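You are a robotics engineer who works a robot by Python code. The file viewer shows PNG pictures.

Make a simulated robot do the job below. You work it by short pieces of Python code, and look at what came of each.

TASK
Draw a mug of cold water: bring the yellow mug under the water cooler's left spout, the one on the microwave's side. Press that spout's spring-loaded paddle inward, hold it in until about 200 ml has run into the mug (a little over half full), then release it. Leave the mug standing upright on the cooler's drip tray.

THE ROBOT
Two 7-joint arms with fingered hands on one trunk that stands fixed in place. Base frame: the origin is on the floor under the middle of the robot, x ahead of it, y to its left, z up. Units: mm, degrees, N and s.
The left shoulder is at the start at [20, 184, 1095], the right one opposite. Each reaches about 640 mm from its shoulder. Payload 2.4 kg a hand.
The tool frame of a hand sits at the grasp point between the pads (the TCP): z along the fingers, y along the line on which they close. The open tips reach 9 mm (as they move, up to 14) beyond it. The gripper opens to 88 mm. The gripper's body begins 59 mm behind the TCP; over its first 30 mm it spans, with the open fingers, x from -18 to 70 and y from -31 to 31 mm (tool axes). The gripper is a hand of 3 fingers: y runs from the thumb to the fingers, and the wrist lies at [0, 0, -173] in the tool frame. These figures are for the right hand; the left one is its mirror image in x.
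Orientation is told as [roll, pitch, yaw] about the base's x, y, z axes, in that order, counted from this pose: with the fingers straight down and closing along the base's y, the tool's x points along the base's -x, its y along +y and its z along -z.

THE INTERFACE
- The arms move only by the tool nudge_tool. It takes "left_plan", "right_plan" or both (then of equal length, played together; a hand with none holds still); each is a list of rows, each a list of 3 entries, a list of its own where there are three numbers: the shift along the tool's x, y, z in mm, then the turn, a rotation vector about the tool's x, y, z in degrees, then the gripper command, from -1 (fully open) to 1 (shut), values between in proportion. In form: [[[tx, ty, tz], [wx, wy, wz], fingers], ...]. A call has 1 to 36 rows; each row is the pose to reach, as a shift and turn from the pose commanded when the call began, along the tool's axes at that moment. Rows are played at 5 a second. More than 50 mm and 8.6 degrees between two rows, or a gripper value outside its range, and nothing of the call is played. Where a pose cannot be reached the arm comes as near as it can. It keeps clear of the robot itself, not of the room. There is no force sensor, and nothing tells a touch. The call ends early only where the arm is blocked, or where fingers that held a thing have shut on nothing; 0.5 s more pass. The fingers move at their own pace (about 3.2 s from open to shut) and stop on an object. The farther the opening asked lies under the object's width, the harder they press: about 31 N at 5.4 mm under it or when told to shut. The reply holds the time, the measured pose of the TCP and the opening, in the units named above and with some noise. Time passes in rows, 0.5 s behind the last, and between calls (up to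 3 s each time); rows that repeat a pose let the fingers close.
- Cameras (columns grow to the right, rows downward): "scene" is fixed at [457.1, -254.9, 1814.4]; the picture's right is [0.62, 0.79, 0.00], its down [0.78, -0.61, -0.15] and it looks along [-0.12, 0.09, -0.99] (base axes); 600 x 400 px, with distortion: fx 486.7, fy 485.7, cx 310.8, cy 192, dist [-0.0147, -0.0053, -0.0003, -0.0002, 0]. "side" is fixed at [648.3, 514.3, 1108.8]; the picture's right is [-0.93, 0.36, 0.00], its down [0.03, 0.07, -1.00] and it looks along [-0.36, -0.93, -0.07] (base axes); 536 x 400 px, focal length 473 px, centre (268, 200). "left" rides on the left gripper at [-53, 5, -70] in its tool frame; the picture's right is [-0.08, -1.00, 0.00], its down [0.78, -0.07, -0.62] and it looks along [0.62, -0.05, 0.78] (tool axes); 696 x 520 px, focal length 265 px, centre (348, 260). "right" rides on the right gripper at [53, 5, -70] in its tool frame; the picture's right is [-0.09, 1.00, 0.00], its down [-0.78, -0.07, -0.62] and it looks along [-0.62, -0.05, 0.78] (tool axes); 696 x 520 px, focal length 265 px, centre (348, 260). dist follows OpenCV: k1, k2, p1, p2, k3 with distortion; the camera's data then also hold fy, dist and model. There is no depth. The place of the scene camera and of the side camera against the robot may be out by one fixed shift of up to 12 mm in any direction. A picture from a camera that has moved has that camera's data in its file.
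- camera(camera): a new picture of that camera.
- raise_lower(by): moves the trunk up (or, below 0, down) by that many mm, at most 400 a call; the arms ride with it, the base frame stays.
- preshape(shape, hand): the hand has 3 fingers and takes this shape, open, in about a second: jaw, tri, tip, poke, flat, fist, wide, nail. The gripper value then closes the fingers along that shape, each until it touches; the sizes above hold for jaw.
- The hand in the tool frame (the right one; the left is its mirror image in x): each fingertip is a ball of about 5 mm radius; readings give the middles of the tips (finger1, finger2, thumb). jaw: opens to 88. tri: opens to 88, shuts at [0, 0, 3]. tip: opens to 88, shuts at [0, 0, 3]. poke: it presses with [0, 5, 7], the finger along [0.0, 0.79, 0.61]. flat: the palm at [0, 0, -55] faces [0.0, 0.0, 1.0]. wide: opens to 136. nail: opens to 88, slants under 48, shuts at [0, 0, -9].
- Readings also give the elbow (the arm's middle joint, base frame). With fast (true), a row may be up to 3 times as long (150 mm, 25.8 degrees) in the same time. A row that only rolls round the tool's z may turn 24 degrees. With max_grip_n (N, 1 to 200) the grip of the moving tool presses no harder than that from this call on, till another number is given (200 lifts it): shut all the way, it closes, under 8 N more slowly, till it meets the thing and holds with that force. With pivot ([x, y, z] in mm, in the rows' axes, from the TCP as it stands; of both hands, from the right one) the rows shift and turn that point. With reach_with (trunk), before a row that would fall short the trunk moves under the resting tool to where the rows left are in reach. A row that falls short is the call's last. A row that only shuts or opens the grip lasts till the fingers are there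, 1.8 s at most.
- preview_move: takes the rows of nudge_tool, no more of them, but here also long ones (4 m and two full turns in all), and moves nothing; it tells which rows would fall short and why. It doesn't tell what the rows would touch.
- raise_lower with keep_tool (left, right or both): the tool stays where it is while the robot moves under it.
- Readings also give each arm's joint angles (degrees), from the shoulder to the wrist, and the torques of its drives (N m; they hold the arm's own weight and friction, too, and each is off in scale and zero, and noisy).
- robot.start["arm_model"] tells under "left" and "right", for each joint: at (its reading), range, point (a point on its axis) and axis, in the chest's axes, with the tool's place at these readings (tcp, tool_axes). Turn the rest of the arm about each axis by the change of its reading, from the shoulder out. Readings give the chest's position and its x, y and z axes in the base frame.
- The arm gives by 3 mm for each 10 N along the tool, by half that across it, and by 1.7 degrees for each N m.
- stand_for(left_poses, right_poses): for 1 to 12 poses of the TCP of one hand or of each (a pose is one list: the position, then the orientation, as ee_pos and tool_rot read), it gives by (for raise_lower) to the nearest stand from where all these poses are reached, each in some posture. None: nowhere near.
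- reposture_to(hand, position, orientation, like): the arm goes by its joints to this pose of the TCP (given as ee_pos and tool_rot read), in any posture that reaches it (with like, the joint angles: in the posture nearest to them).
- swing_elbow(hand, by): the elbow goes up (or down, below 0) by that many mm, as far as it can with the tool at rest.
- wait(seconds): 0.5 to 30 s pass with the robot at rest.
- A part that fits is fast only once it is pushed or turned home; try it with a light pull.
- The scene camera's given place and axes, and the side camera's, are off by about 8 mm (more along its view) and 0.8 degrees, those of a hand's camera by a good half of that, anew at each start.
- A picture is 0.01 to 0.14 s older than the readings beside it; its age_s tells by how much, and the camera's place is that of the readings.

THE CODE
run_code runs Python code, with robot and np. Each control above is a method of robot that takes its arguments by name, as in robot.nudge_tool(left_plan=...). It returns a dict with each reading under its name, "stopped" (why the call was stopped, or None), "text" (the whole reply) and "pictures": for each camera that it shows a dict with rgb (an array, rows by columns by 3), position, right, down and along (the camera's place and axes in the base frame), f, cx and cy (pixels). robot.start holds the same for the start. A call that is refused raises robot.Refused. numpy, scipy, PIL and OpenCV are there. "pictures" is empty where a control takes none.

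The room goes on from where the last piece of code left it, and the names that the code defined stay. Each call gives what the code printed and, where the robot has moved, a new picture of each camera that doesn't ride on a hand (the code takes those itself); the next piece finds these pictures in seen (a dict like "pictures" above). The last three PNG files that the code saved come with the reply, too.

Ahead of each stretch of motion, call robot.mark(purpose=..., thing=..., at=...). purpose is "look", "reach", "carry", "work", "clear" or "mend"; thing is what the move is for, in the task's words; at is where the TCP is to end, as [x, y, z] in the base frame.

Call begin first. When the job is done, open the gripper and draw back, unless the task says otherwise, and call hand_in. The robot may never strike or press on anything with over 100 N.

Request:
begin()

```text
The code runs in /workdir/runs/start0.
time_s: 0.0
left_ee_pos: [275.8, -18.2, 1204.3]
left_tool_rot: [0.0, 0.0, 0.0]
left_opening: 88.0
left_shape: jaw
left_fingertips: [[-7.9, 48.7, 2.3], [8.1, 48.7, 3.7], [0.5, -50.6, 2.6]]
left_joint angles: [138.4, -1.1, 89.0, 56.2, 133.8, 113.2, -23.7]
left_joint torques: [5.32, 2.08, 1.16, -1.47, 0.02, 0.0, 0.01]
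left_elbow: [180.6, 150.3, 1273.0]
right_ee_pos: [226.7, -292.2, 1264.2]
right_tool_rot: [0.0, 0.1, 0.0]
right_opening: 88.1
right_shape: jaw
right_fingertips: [[8.2, 49.1, 4.5], [-7.5, 49.3, 4.2], [-0.1, -50.0, 2.8]]
right_joint angles: [165.0, -12.0, -59.3, 65.7, -158.9, 115.2, 41.2]
right_joint torques: [4.28, -0.13, -1.0, -1.8, 0.05, -0.03, 0.0]
right_elbow: [96.2, -152.8, 1319.8]
trunk travel left (down, up): [-308.0, 522.0]
chest position: [-0.3, 1.0, 1095.6]
chest axes: [[1.0, 0.0004, -0.0002], [-0.0004, 1.0, 0.0001], [0.0002, -0.0001, 1.0]]
at 0 s; pictures: scene, side
```

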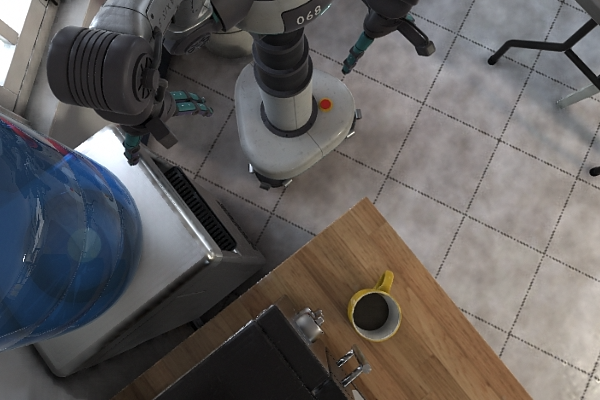

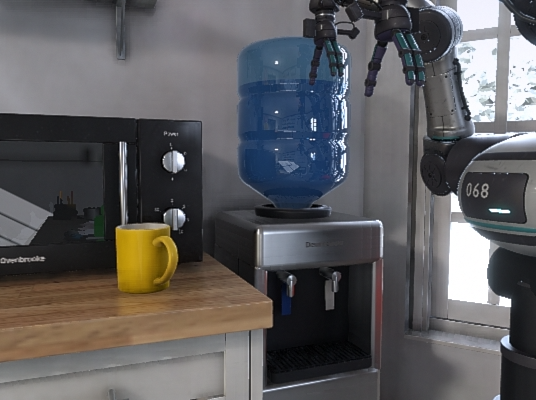

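```python
from PIL import Image
import json
s=robot.start
print(s.keys())
print(s['arm_model'])
for k,v in s['pictures'].items():
    print(k,{a:b for a,b in v.items() if a!='rgb'})
def save(rgb,name,box=None,sc=2):
    im=Image.fromarray(np.asarray(rgb).astype('uint8'))
    if box: im=im.crop(box)
    im=im.resize((int(im.width*sc),int(im.height*sc)),Image.LANCZOS); im.save(name)
save(s['pictures']['scene']['rgb'],'a.png',sc=2.5)
save(s['pictures']['side']['rgb'],'b.png',sc=2.5)
save(s['pictures']['side']['rgb'],'c.png',box=(230,200,410,400),sc=6)
```

```text
dict_keys(['stopped', 'text', 'time_s', 'left_ee_pos', 'left_tool_rot', 'left_opening', 'left_shape', 'left_fingertips', 'left_joint angles', 'left_joint torques', 'left_elbow', 'right_ee_pos', 'right_tool_rot', 'right_opening', 'right_shape', 'right_fingertips', 'right_joint angles', 'right_joint torques', 'right_elbow', 'trunk travel left (down, up)', 'chest position', 'chest axes', 'pictures', 'arm_model'])
{'left': {'at': [138.41, -1.07, 88.99, 56.2, 133.76, 113.24, -23.7], 'range': [[-66.0, 170.0], [-23.0, 147.0], [-147.0, 147.0], [2.0, 144.0], [-164.0, 164.0], [-115.0, 115.0], [-172.0, 172.0]], 'point': [[19.8, 123.2, 0.2], [19.8, 184.4, 0.2], [67.4, 183.0, 53.9], [178.5, 153.7, 178.4], [219.1, 108.5, 223.0], [274.6, -17.8, 282.3], [274.6, -17.8, 227.3]], 'axis': [[0.0, -1.0, 0.0001], [-0.748, 0.0, 0.6637], [-0.6636, 0.0187, -0.7479], [0.7481, 0.0176, -0.6634], [-0.3698, 0.8411, -0.3948], [0.9154, 0.4026, 0.0003], [-0.0004, 0.0, 1.0]], 'slides': [False, False, False, False, False, False, False], 'tcp': [274.7, -17.8, 109.2], 'tool_axes': [[-1.0, -0.0007, -0.0004], [-0.0007, 1.0, 0.0], [0.0004, 0.0, -1.0]]}, 'right': {'at': [164.99, -12.03, -59.26, 65.7, -158.91, 115.16, 41.21], 'range': [[-66.0, 170.0], [-23.0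, 147.0], [-147.0, 147.0], [2.0, 144.0], [-164.0, 164.0], [-115.0, 115.0], [-172.0, 172.0]], 'point': [[19.8, -123.1, 0.2], [19.8, -184.3, 0.2], [37.9, -169.3, 68.0], [94.5, -156.4, 227.3], [136.8, -190.4, 279.5], [226.4, -292.6, 343.5], [226.4, -292.6, 288.5]], 'axis': [[0.0, -1.0, 0.0001], [0.9659, 0.0, -0.2587], [0.2531, 0.2086, 0.9447], [0.8026, 0.4999, -0.3254], [0.5964, -0.6803, 0.426], [0.7519, 0.6593, 0.0002], [0.0008, -0.0005, -1.0]], 'slides': [False, False, False, False, False, False, False], 'tcp': [226.5, -292.6, 170.4], 'tool_axes': [[-1.0, -0.0007, -0.0008], [-0.0007, 1.0, -0.0005], [0.0008, -0.0005, -1.0]]}}
scene {'position': array([ 457.1, -254.9, 1814.4]), 'right': array([0.6169, 0.7871, 0.    ]), 'down': array([ 0.7783, -0.61  , -0.1489]), 'along': array([-0.1172,  0.0919, -0.9888]), 'f': 486.7, 'cx': 310.8, 'cy': 192.0, 'fy': 485.7, 'dist': array([-0.0147, -0.0053, -0.0003, -0.0002,  0.    ]), 'model': 'radial', 'age_s': 0.046}
right {'position': array([ 174.9, -287.2, 1334.6]), 'right': array([ 0.0842,  0.9965, -0.001 ]), 'down': array([ 0.7809, -0.0653,  0.6212]), 'along': array([ 0.6189, -0.0531, -0.7836]), 'f': 264.8, 'cx': 348.0, 'cy': 260.0, 'age_s': 0.048}
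left {'position': array([ 328.2,  -14.2, 1274. ]), 'right': array([ 8.690e-02, -9.962e-01,  1.000e-04]), 'down': array([-0.7814, -0.0681,  0.6203]), 'along': array([-0.6179, -0.054 , -0.7844]), 'f': 264.8, 'cx': 348.0, 'cy': 260.0, 'age_s': 0.024}
side {'position': array([ 648.3,  514.3, 1108.8]), 'right': array([-0.9331,  0.3597,  0.    ]), 'down': array([ 0.0265,  0.0686, -0.9973]), 'along': array([-0.3587, -0.9305, -0.0735]), 'f': 473.1, 'cx': 268.0, 'cy': 200.0, 'age_s': 0.052}
at 0 s; pictures: a.png, b.png, c.png
```

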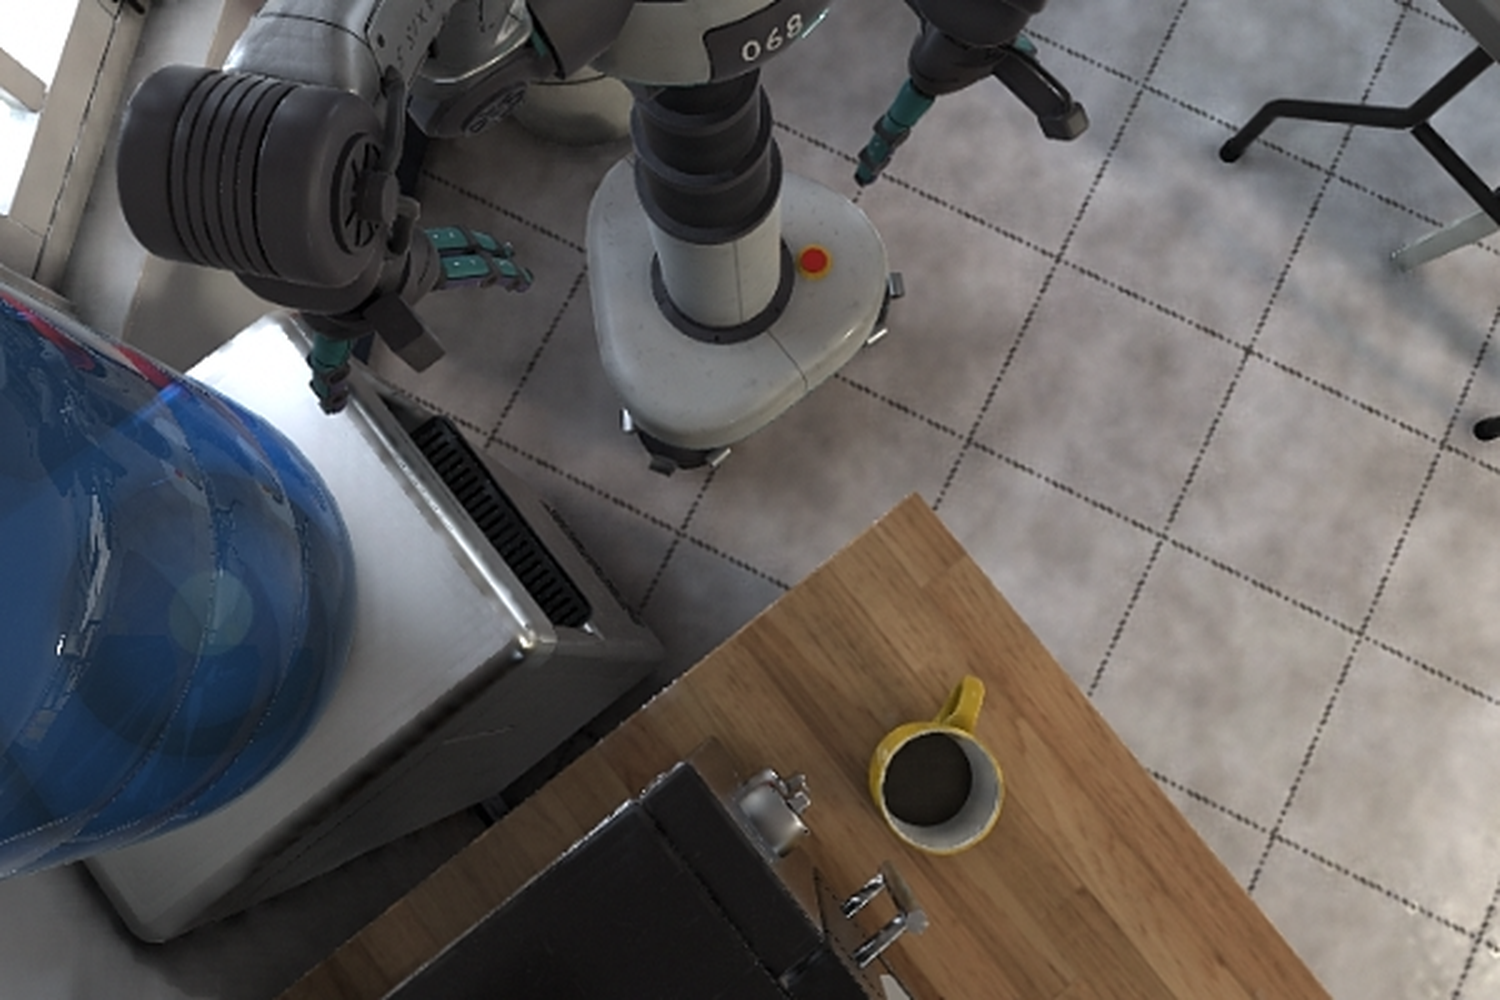

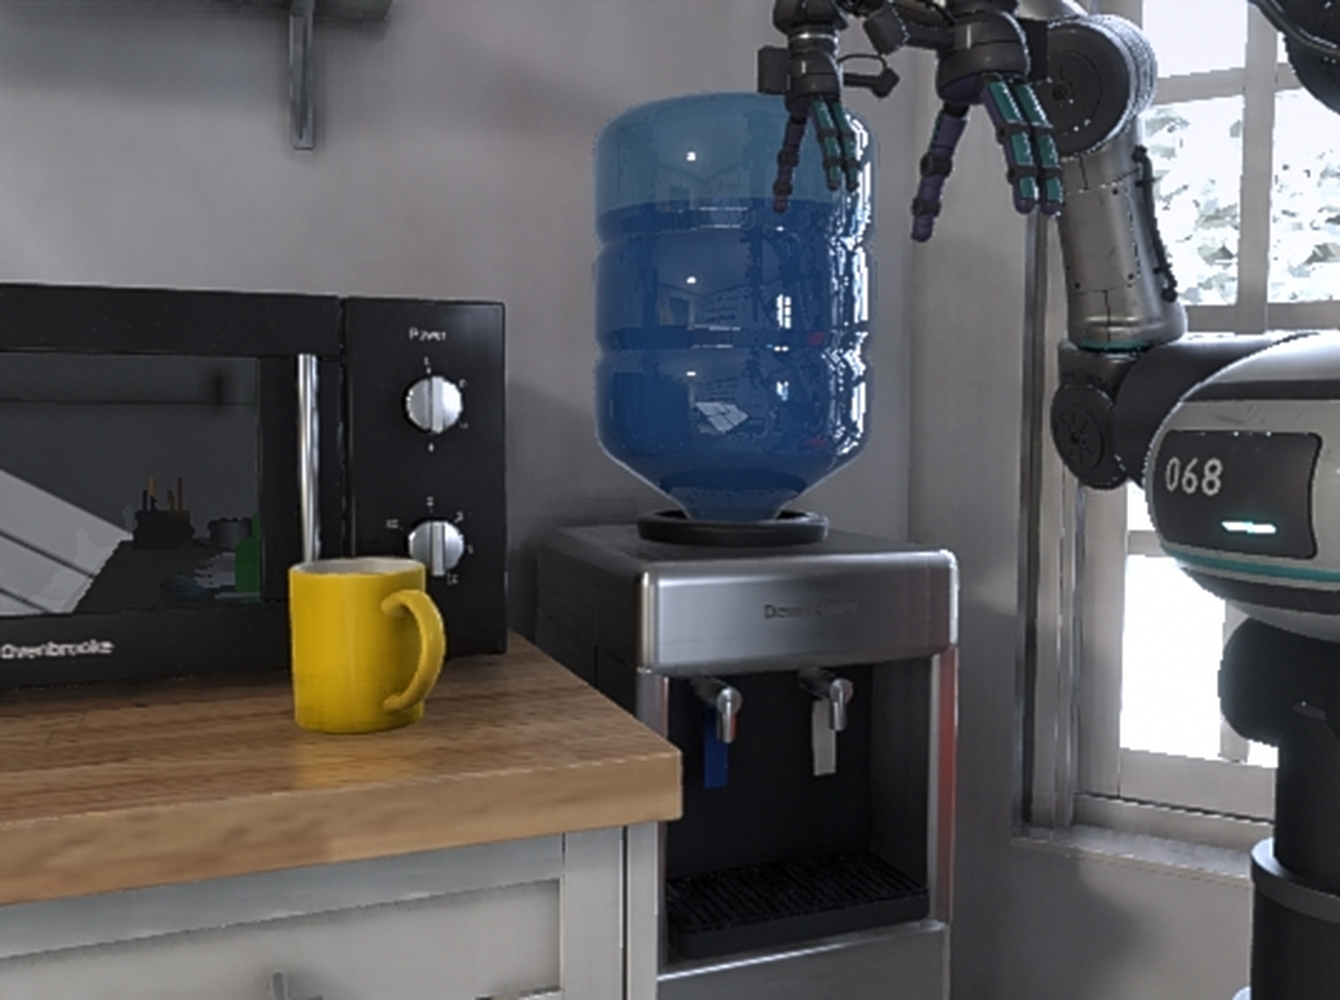

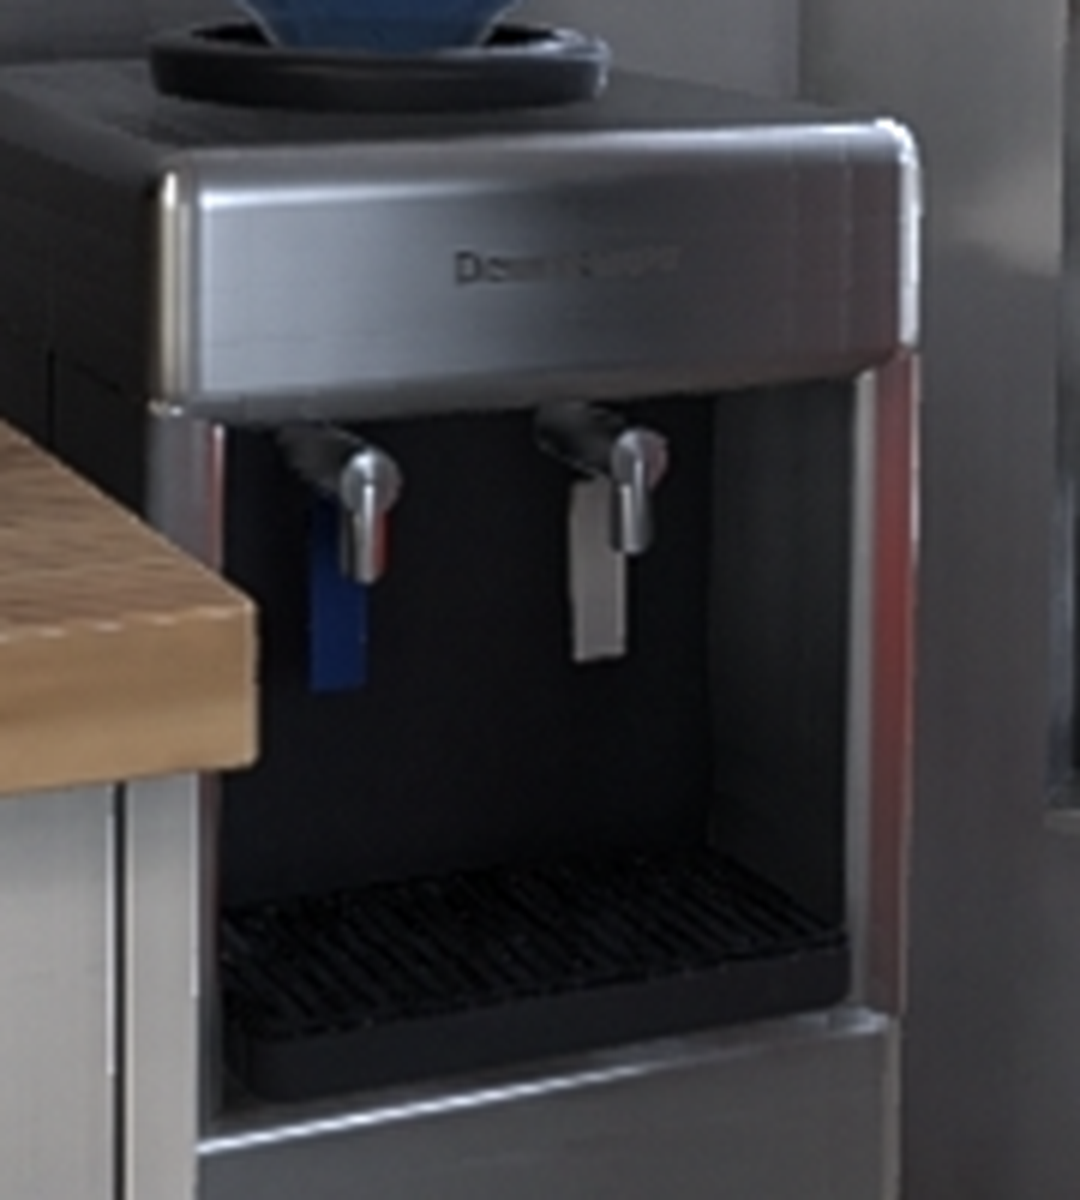

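```python
import cv2
P0=s['pictures']
def ray(c,u,v):
    if 'dist' in c:
        K=np.array([[c['f'],0,c['cx']],[0,c['fy'],c['cy']],[0,0,1]])
        p=cv2.undistortPoints(np.array([[[u,v]]],float),K,np.array(c['dist']))[0,0]
    else: p=[(u-c['cx'])/c['f'],(v-c['cy'])/c['f']]
    d=np.array(c['right'])*p[0]+np.array(c['down'])*p[1]+np.array(c['along'])
    return np.array(c['position'],float),d/np.linalg.norm(d)
def proj(c,X):
    X=np.atleast_2d(np.array(X,float))-c['position']
    x=X@c['right']/(X@c['along']); y=X@c['down']/(X@c['along'])
    if 'dist' in c:
        k1,k2,p1,p2,k3=c['dist']; r2=x*x+y*y; g=1+k1*r2+k2*r2*r2
        x,y=x*g+2*p1*x*y+p2*(r2+2*x*x),y*g+p1*(r2+2*y*y)+2*p2*x*y
    return np.stack([x*c['f']+c['cx'],y*c.get('fy',c['f'])+c['cy']],-1)
def tri(*rs):
    A=np.zeros((3,3));b=np.zeros(3)
    for o,d in rs:
        M=np.eye(3)-np.outer(d,d);A+=M;b+=M@o
    X=np.linalg.solve(A,b)
    return X.round(1),[round(float(np.linalg.norm(np.cross(X-o,d))),1) for o,d in rs]
def onp(r,ax,val):
    o,d=r; return (o+d*(val-o[ax])/d[ax]).round(1)
sc,sd=P0['scene'],P0['side']
def T(a,b,k=2.5): return tri(ray(sc,a[0]/k,a[1]/k),ray(sd,b[0]/k,b[1]/k))
print('counter corner',T((917,492),(680,750)))
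print('mug rim ctr',T((942,790),(357,566)))
print('cooler top front left',T((530,640),(645,570)))
print('cooler top front right',T((283,315),(947,552)))
print('tray front left',T((590,615),(682,935)))
print('tray front right',T((443,418),(928,893)))
print('microwave top corner',T((686,761),(505,303)))
print('handle',T((973,680),(440,640)))
save(P0['left']['rgb'],'a.png',sc=1.5)
save(P0['right']['rgb'],'b.png',sc=1.5)
save(sc['rgb'],'c.png',box=(330,250,430,360),sc=9)
```

```text
counter corner (array([415.7, -93. , 919.8]), [7.0, 7.0])
mug rim ctr (array([ 577.3, -220.7, 1017.3]), [8.3, 8.3])
cooler top front left (array([ 334.7, -375.1,  982.4]), [7.3, 7.3])
cooler top front right (array([  45.2, -377.3,  983.4]), [5.2, 5.2])
tray front left (array([ 308.4, -361.7,  681.6]), [7.7, 7.7])
tray front right (array([  73.6, -359.4,  682.1]), [7.2, 7.2])
microwave top corner (array([ 460.2, -319.6, 1186.8]), [7.5, 7.5])
handle (array([ 539.5, -156. ,  980.5]), [8.7, 8.7])
at 0 s; pictures: a.png, b.png, c.png
```

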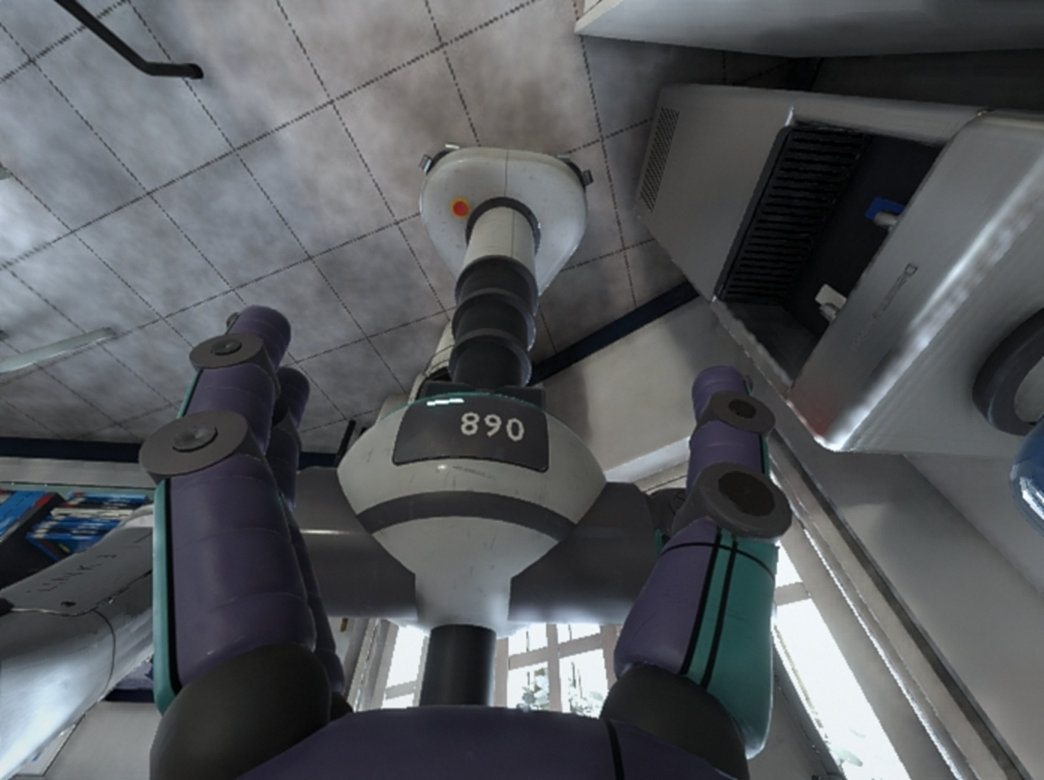

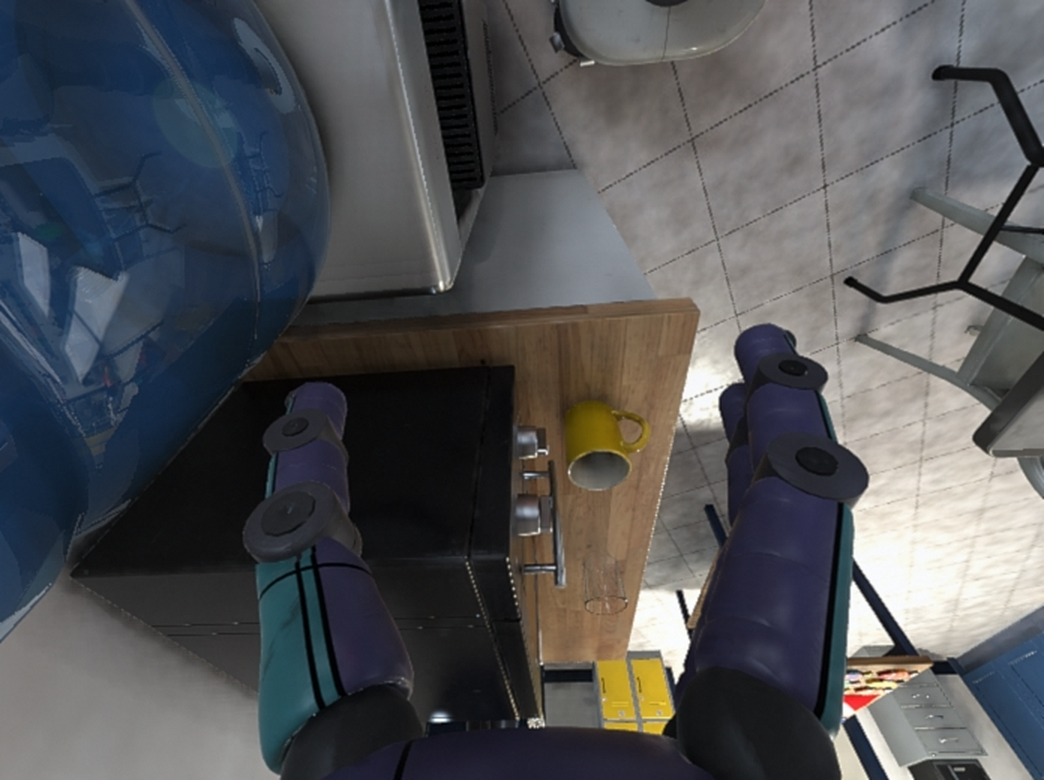

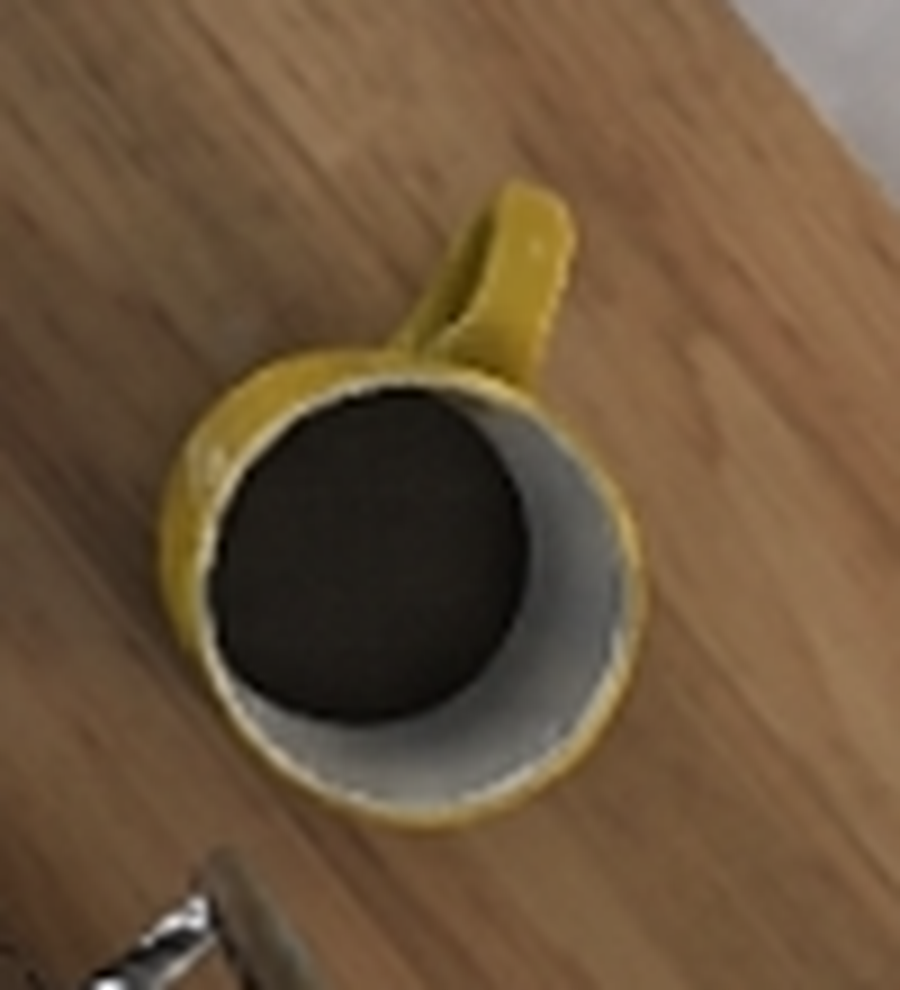

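```python
def shot(name,n=1):
    acc=[];c=None
    for i in range(n):
        r=robot.camera(camera=name); c=dict(r['pictures'][name]); acc.append(c['rgb'].astype(float))
    c['rgb']=np.mean(acc,0); c['reply']=r
    return c
A0={k:shot(k,4) for k in ['scene','side','left','right']}
print(A0['right']['reply']['text'])
from PIL import ImageDraw
def zoom(c,name,box,sc=6,gamma=1.0,pts=None,grid=10,lines=None):
    rgb=np.asarray(c['rgb'],float); rgb=255*(rgb/255)**gamma
    im=Image.fromarray(rgb.clip(0,255).astype('uint8')).crop(box)
    im=im.resize((int(im.width*sc),int(im.height*sc)),Image.BICUBIC)
    d=ImageDraw.Draw(im)
    if grid:
        for u in range((box[0]//grid+1)*grid,box[2],grid):
            x=(u-box[0])*sc; d.line([(x,0),(x,8)],fill=(255,255,0)); d.text((x+2,8),str(u),fill=(255,255,0))
        for v in range((box[1]//grid+1)*grid,box[3],grid):
            y=(v-box[1])*sc; d.line([(0,y),(8,y)],fill=(255,255,0)); d.text((10,y-5),str(v),fill=(255,255,0))
    if pts is not None:
        for u,v in proj(c,pts):
            x,y=(u-box[0])*sc,(v-box[1])*sc; d.ellipse([x-1.5,y-1.5,x+1.5,y+1.5],fill=(255,0,0))
    im.save(name)
zoom(A0['left'],'a.png',(460,50,680,310),sc=5,gamma=0.6)
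zoom(A0['side'],'b.png',(240,200,400,400),sc=6,gamma=0.6)
zoom(A0['right'],'c.png',(320,180,480,420),sc=5,gamma=0.8)
```

```text
taken
at 0 s; pictures: a.png, b.png, c.png
```

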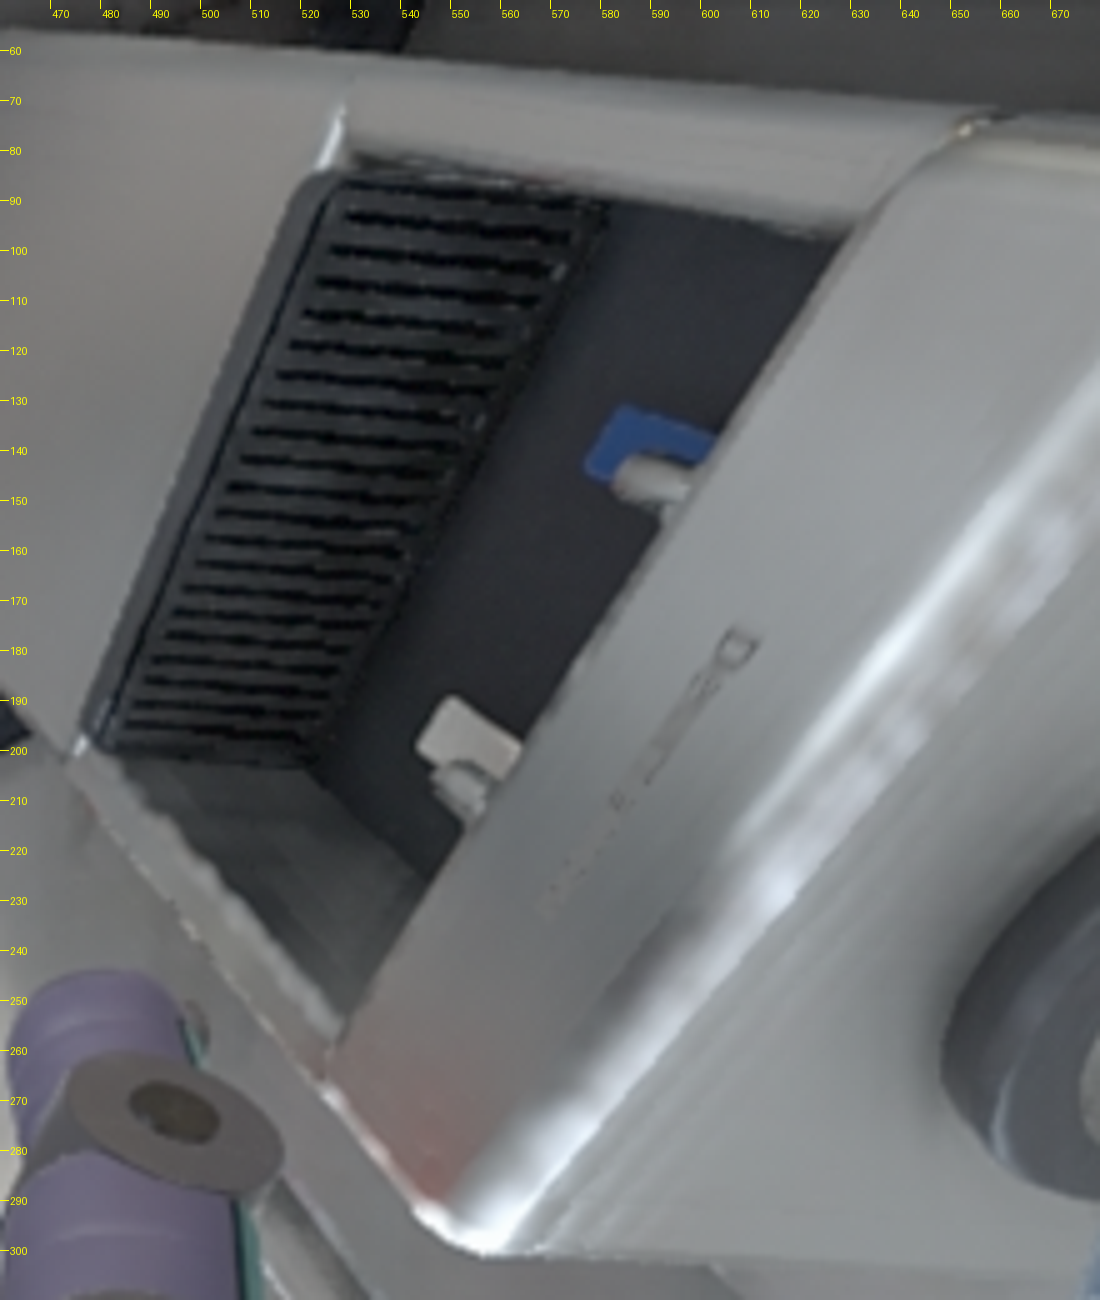

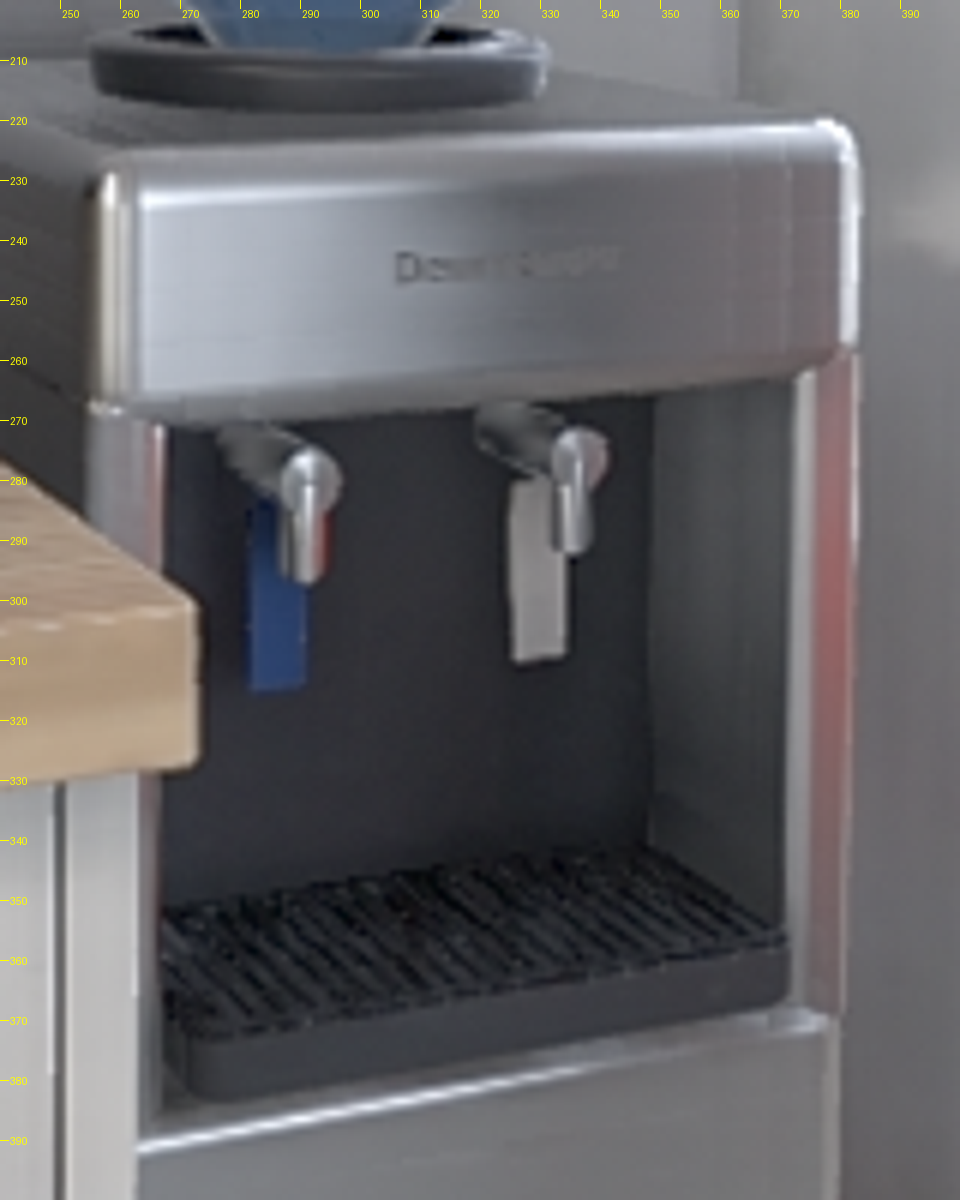

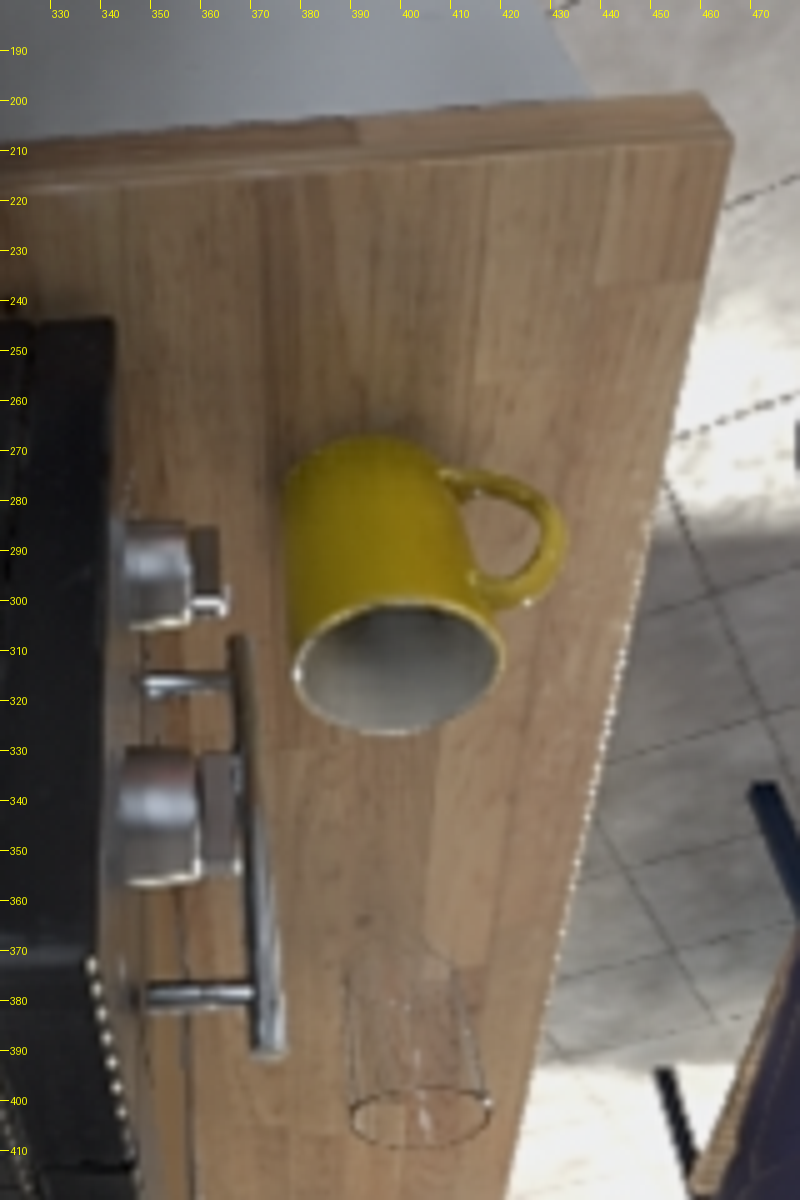

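```python
from scipy.spatial.transform import Rotation as Rot
R0=np.diag([-1.,1,-1])
def Rof(rpy): return Rot.from_euler('xyz',rpy,degrees=True).as_matrix()@R0
def rpy_of(R): return Rot.from_matrix(R@R0.T).as_euler('xyz',degrees=True)
tips=[]
for h in ['left','right']:
    R=Rof(s[h+'_tool_rot']);p=np.array(s[h+'_ee_pos'])
    tips+= [p+R@np.array(t) for t in s[h+'_fingertips']]
tips=np.array(tips);print(tips)
zoom(A0['side'],'a.png',(290,20,450,120),sc=7,gamma=0.7,pts=tips)
zoom(A0['scene'],'b.png',(100,40,400,280),sc=4.5,gamma=0.7,pts=tips)
zoom(A0['side'],'c.png',(100,105,280,335),sc=5.5,gamma=0.7)
```

```text
[[ 283.7          30.5        1202.        ]
 [ 267.7          30.5        1200.6       ]
 [ 275.3         -68.8        1201.7       ]
 [ 218.49215851 -243.1        1259.71431855]
 [ 234.1926582  -242.9        1259.98691643]
 [ 226.79511293 -342.2        1261.39982973]]
at 0 s; pictures: a.png, b.png, c.png
```

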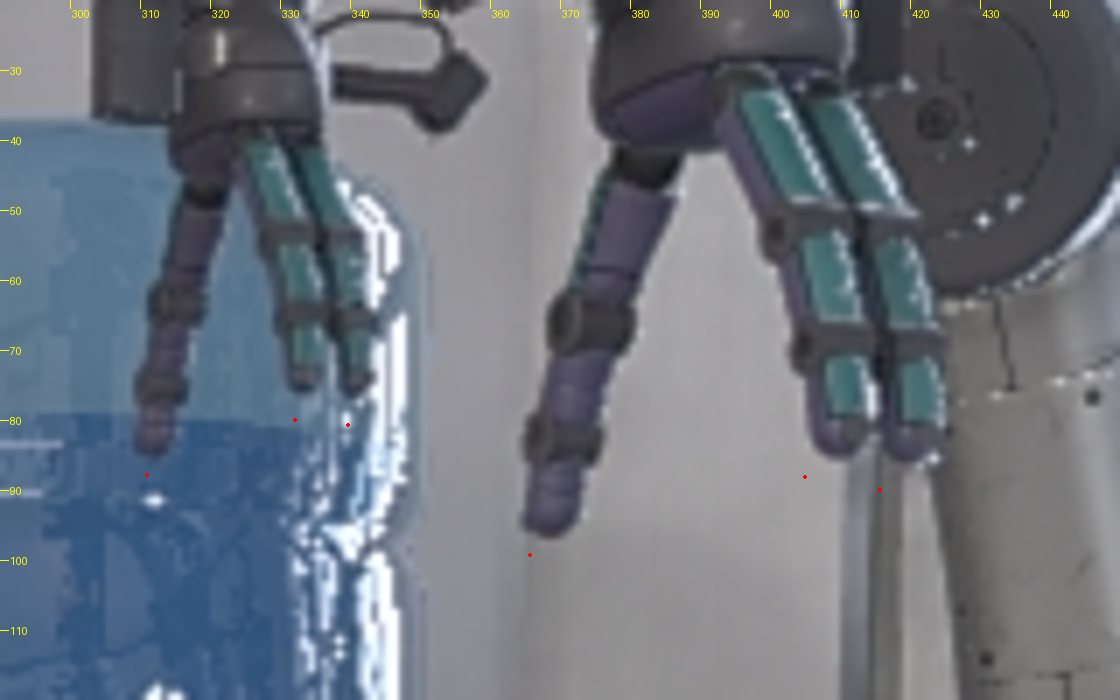

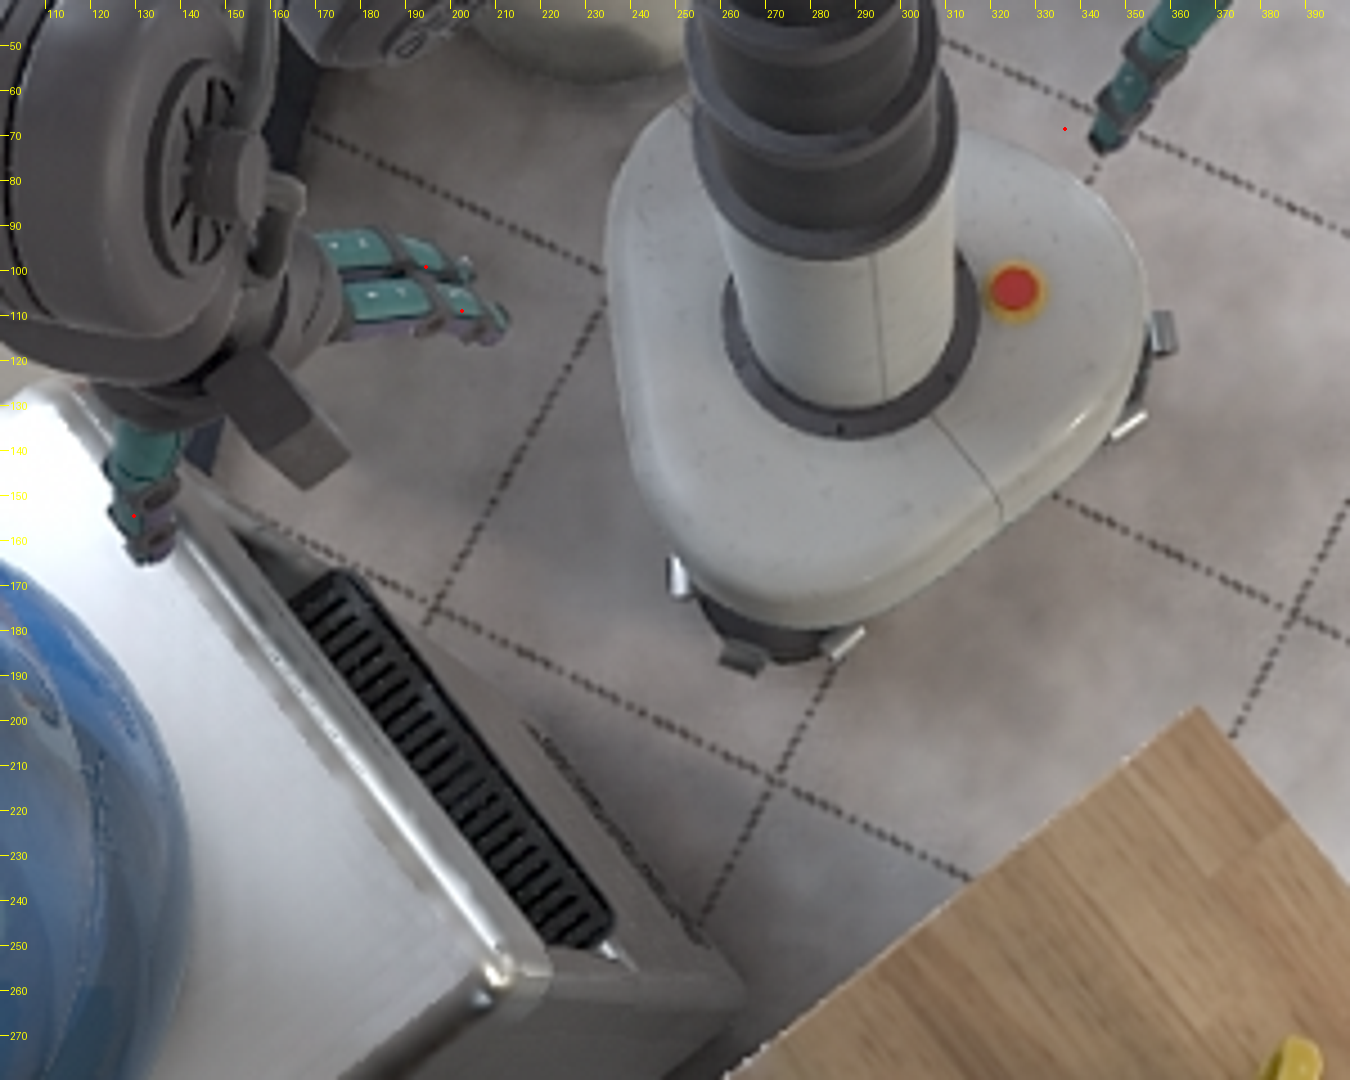

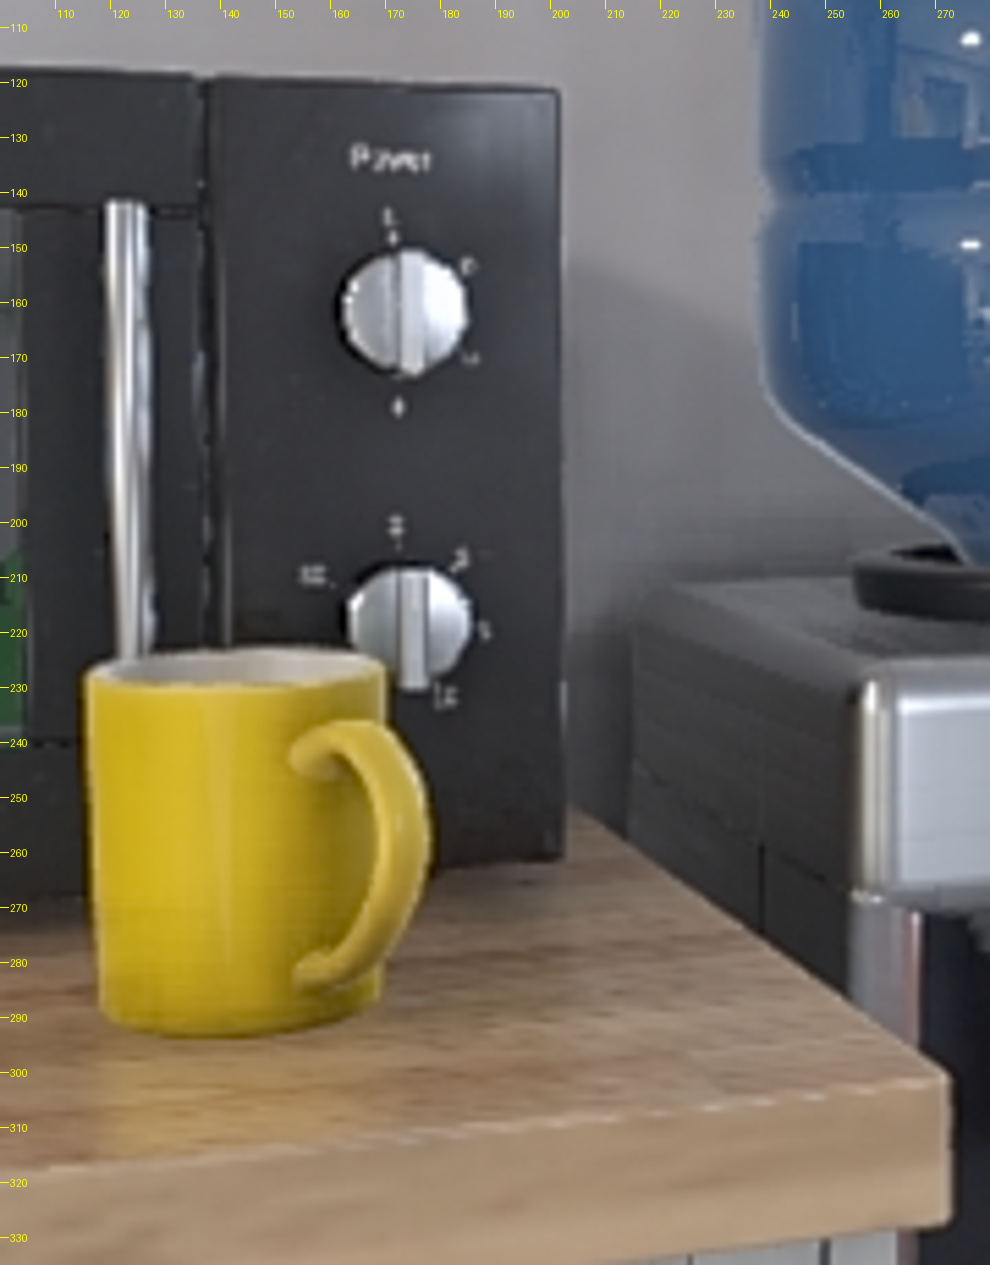

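```python
zoom(A0['left'],'a.png',(120,0,560,320),sc=3,gamma=0.7,pts=tips[:3],grid=20)
zoom(A0['right'],'b.png',(160,0,690,330),sc=2.6,gamma=0.7,pts=tips[3:],grid=20)
zoom(A0['scene'],'c.png',(240,0,600,400),sc=3.2,gamma=0.7,grid=20)
for uv in [(235,102),(196.5,175),(272.5,213),(387,177),(424.5,104),(466,214),(499,141),(458,35),(509.5,334)]:
    X=onp(ray(A0['scene'],*uv),2,0); print(uv,X,proj(A0['left'],X).round(),proj(A0['right'],X).round())
```

```text
(235, 102) [-218.   -99.5    0. ] [[355. 189.]] [[ 400. -124.]]
(196.5, 175) [ -76.8 -387.2    0. ] [[418. 166.]] [[313. -41.]]
(272.5, 213) [ 216.3 -248.4    0. ] [[403.  92.]] [[359.  62.]]
(387, 177) [374.9 176.5   0. ] [[297.  28.]] [[459.  97.]]
(424.5, 104) [241.9 474.6   0. ] [[220.  65.]] [[542.  51.]]
(466, 214) [667.1 320.4   0. ] [[ 244. -110.]] [[478. 163.]]
(499, 141) [531.8 605.1   0. ] [[159. -53.]] [[548. 128.]]
(458, 35) [105.4 764.5   0. ] [[156.  98.]] [[640.  -6.]]
(509.5, 334) [1097.5  159.     0. ] [[ 294. -462.]] [[435. 237.]]
at 0 s; pictures: a.png, b.png, c.png
```

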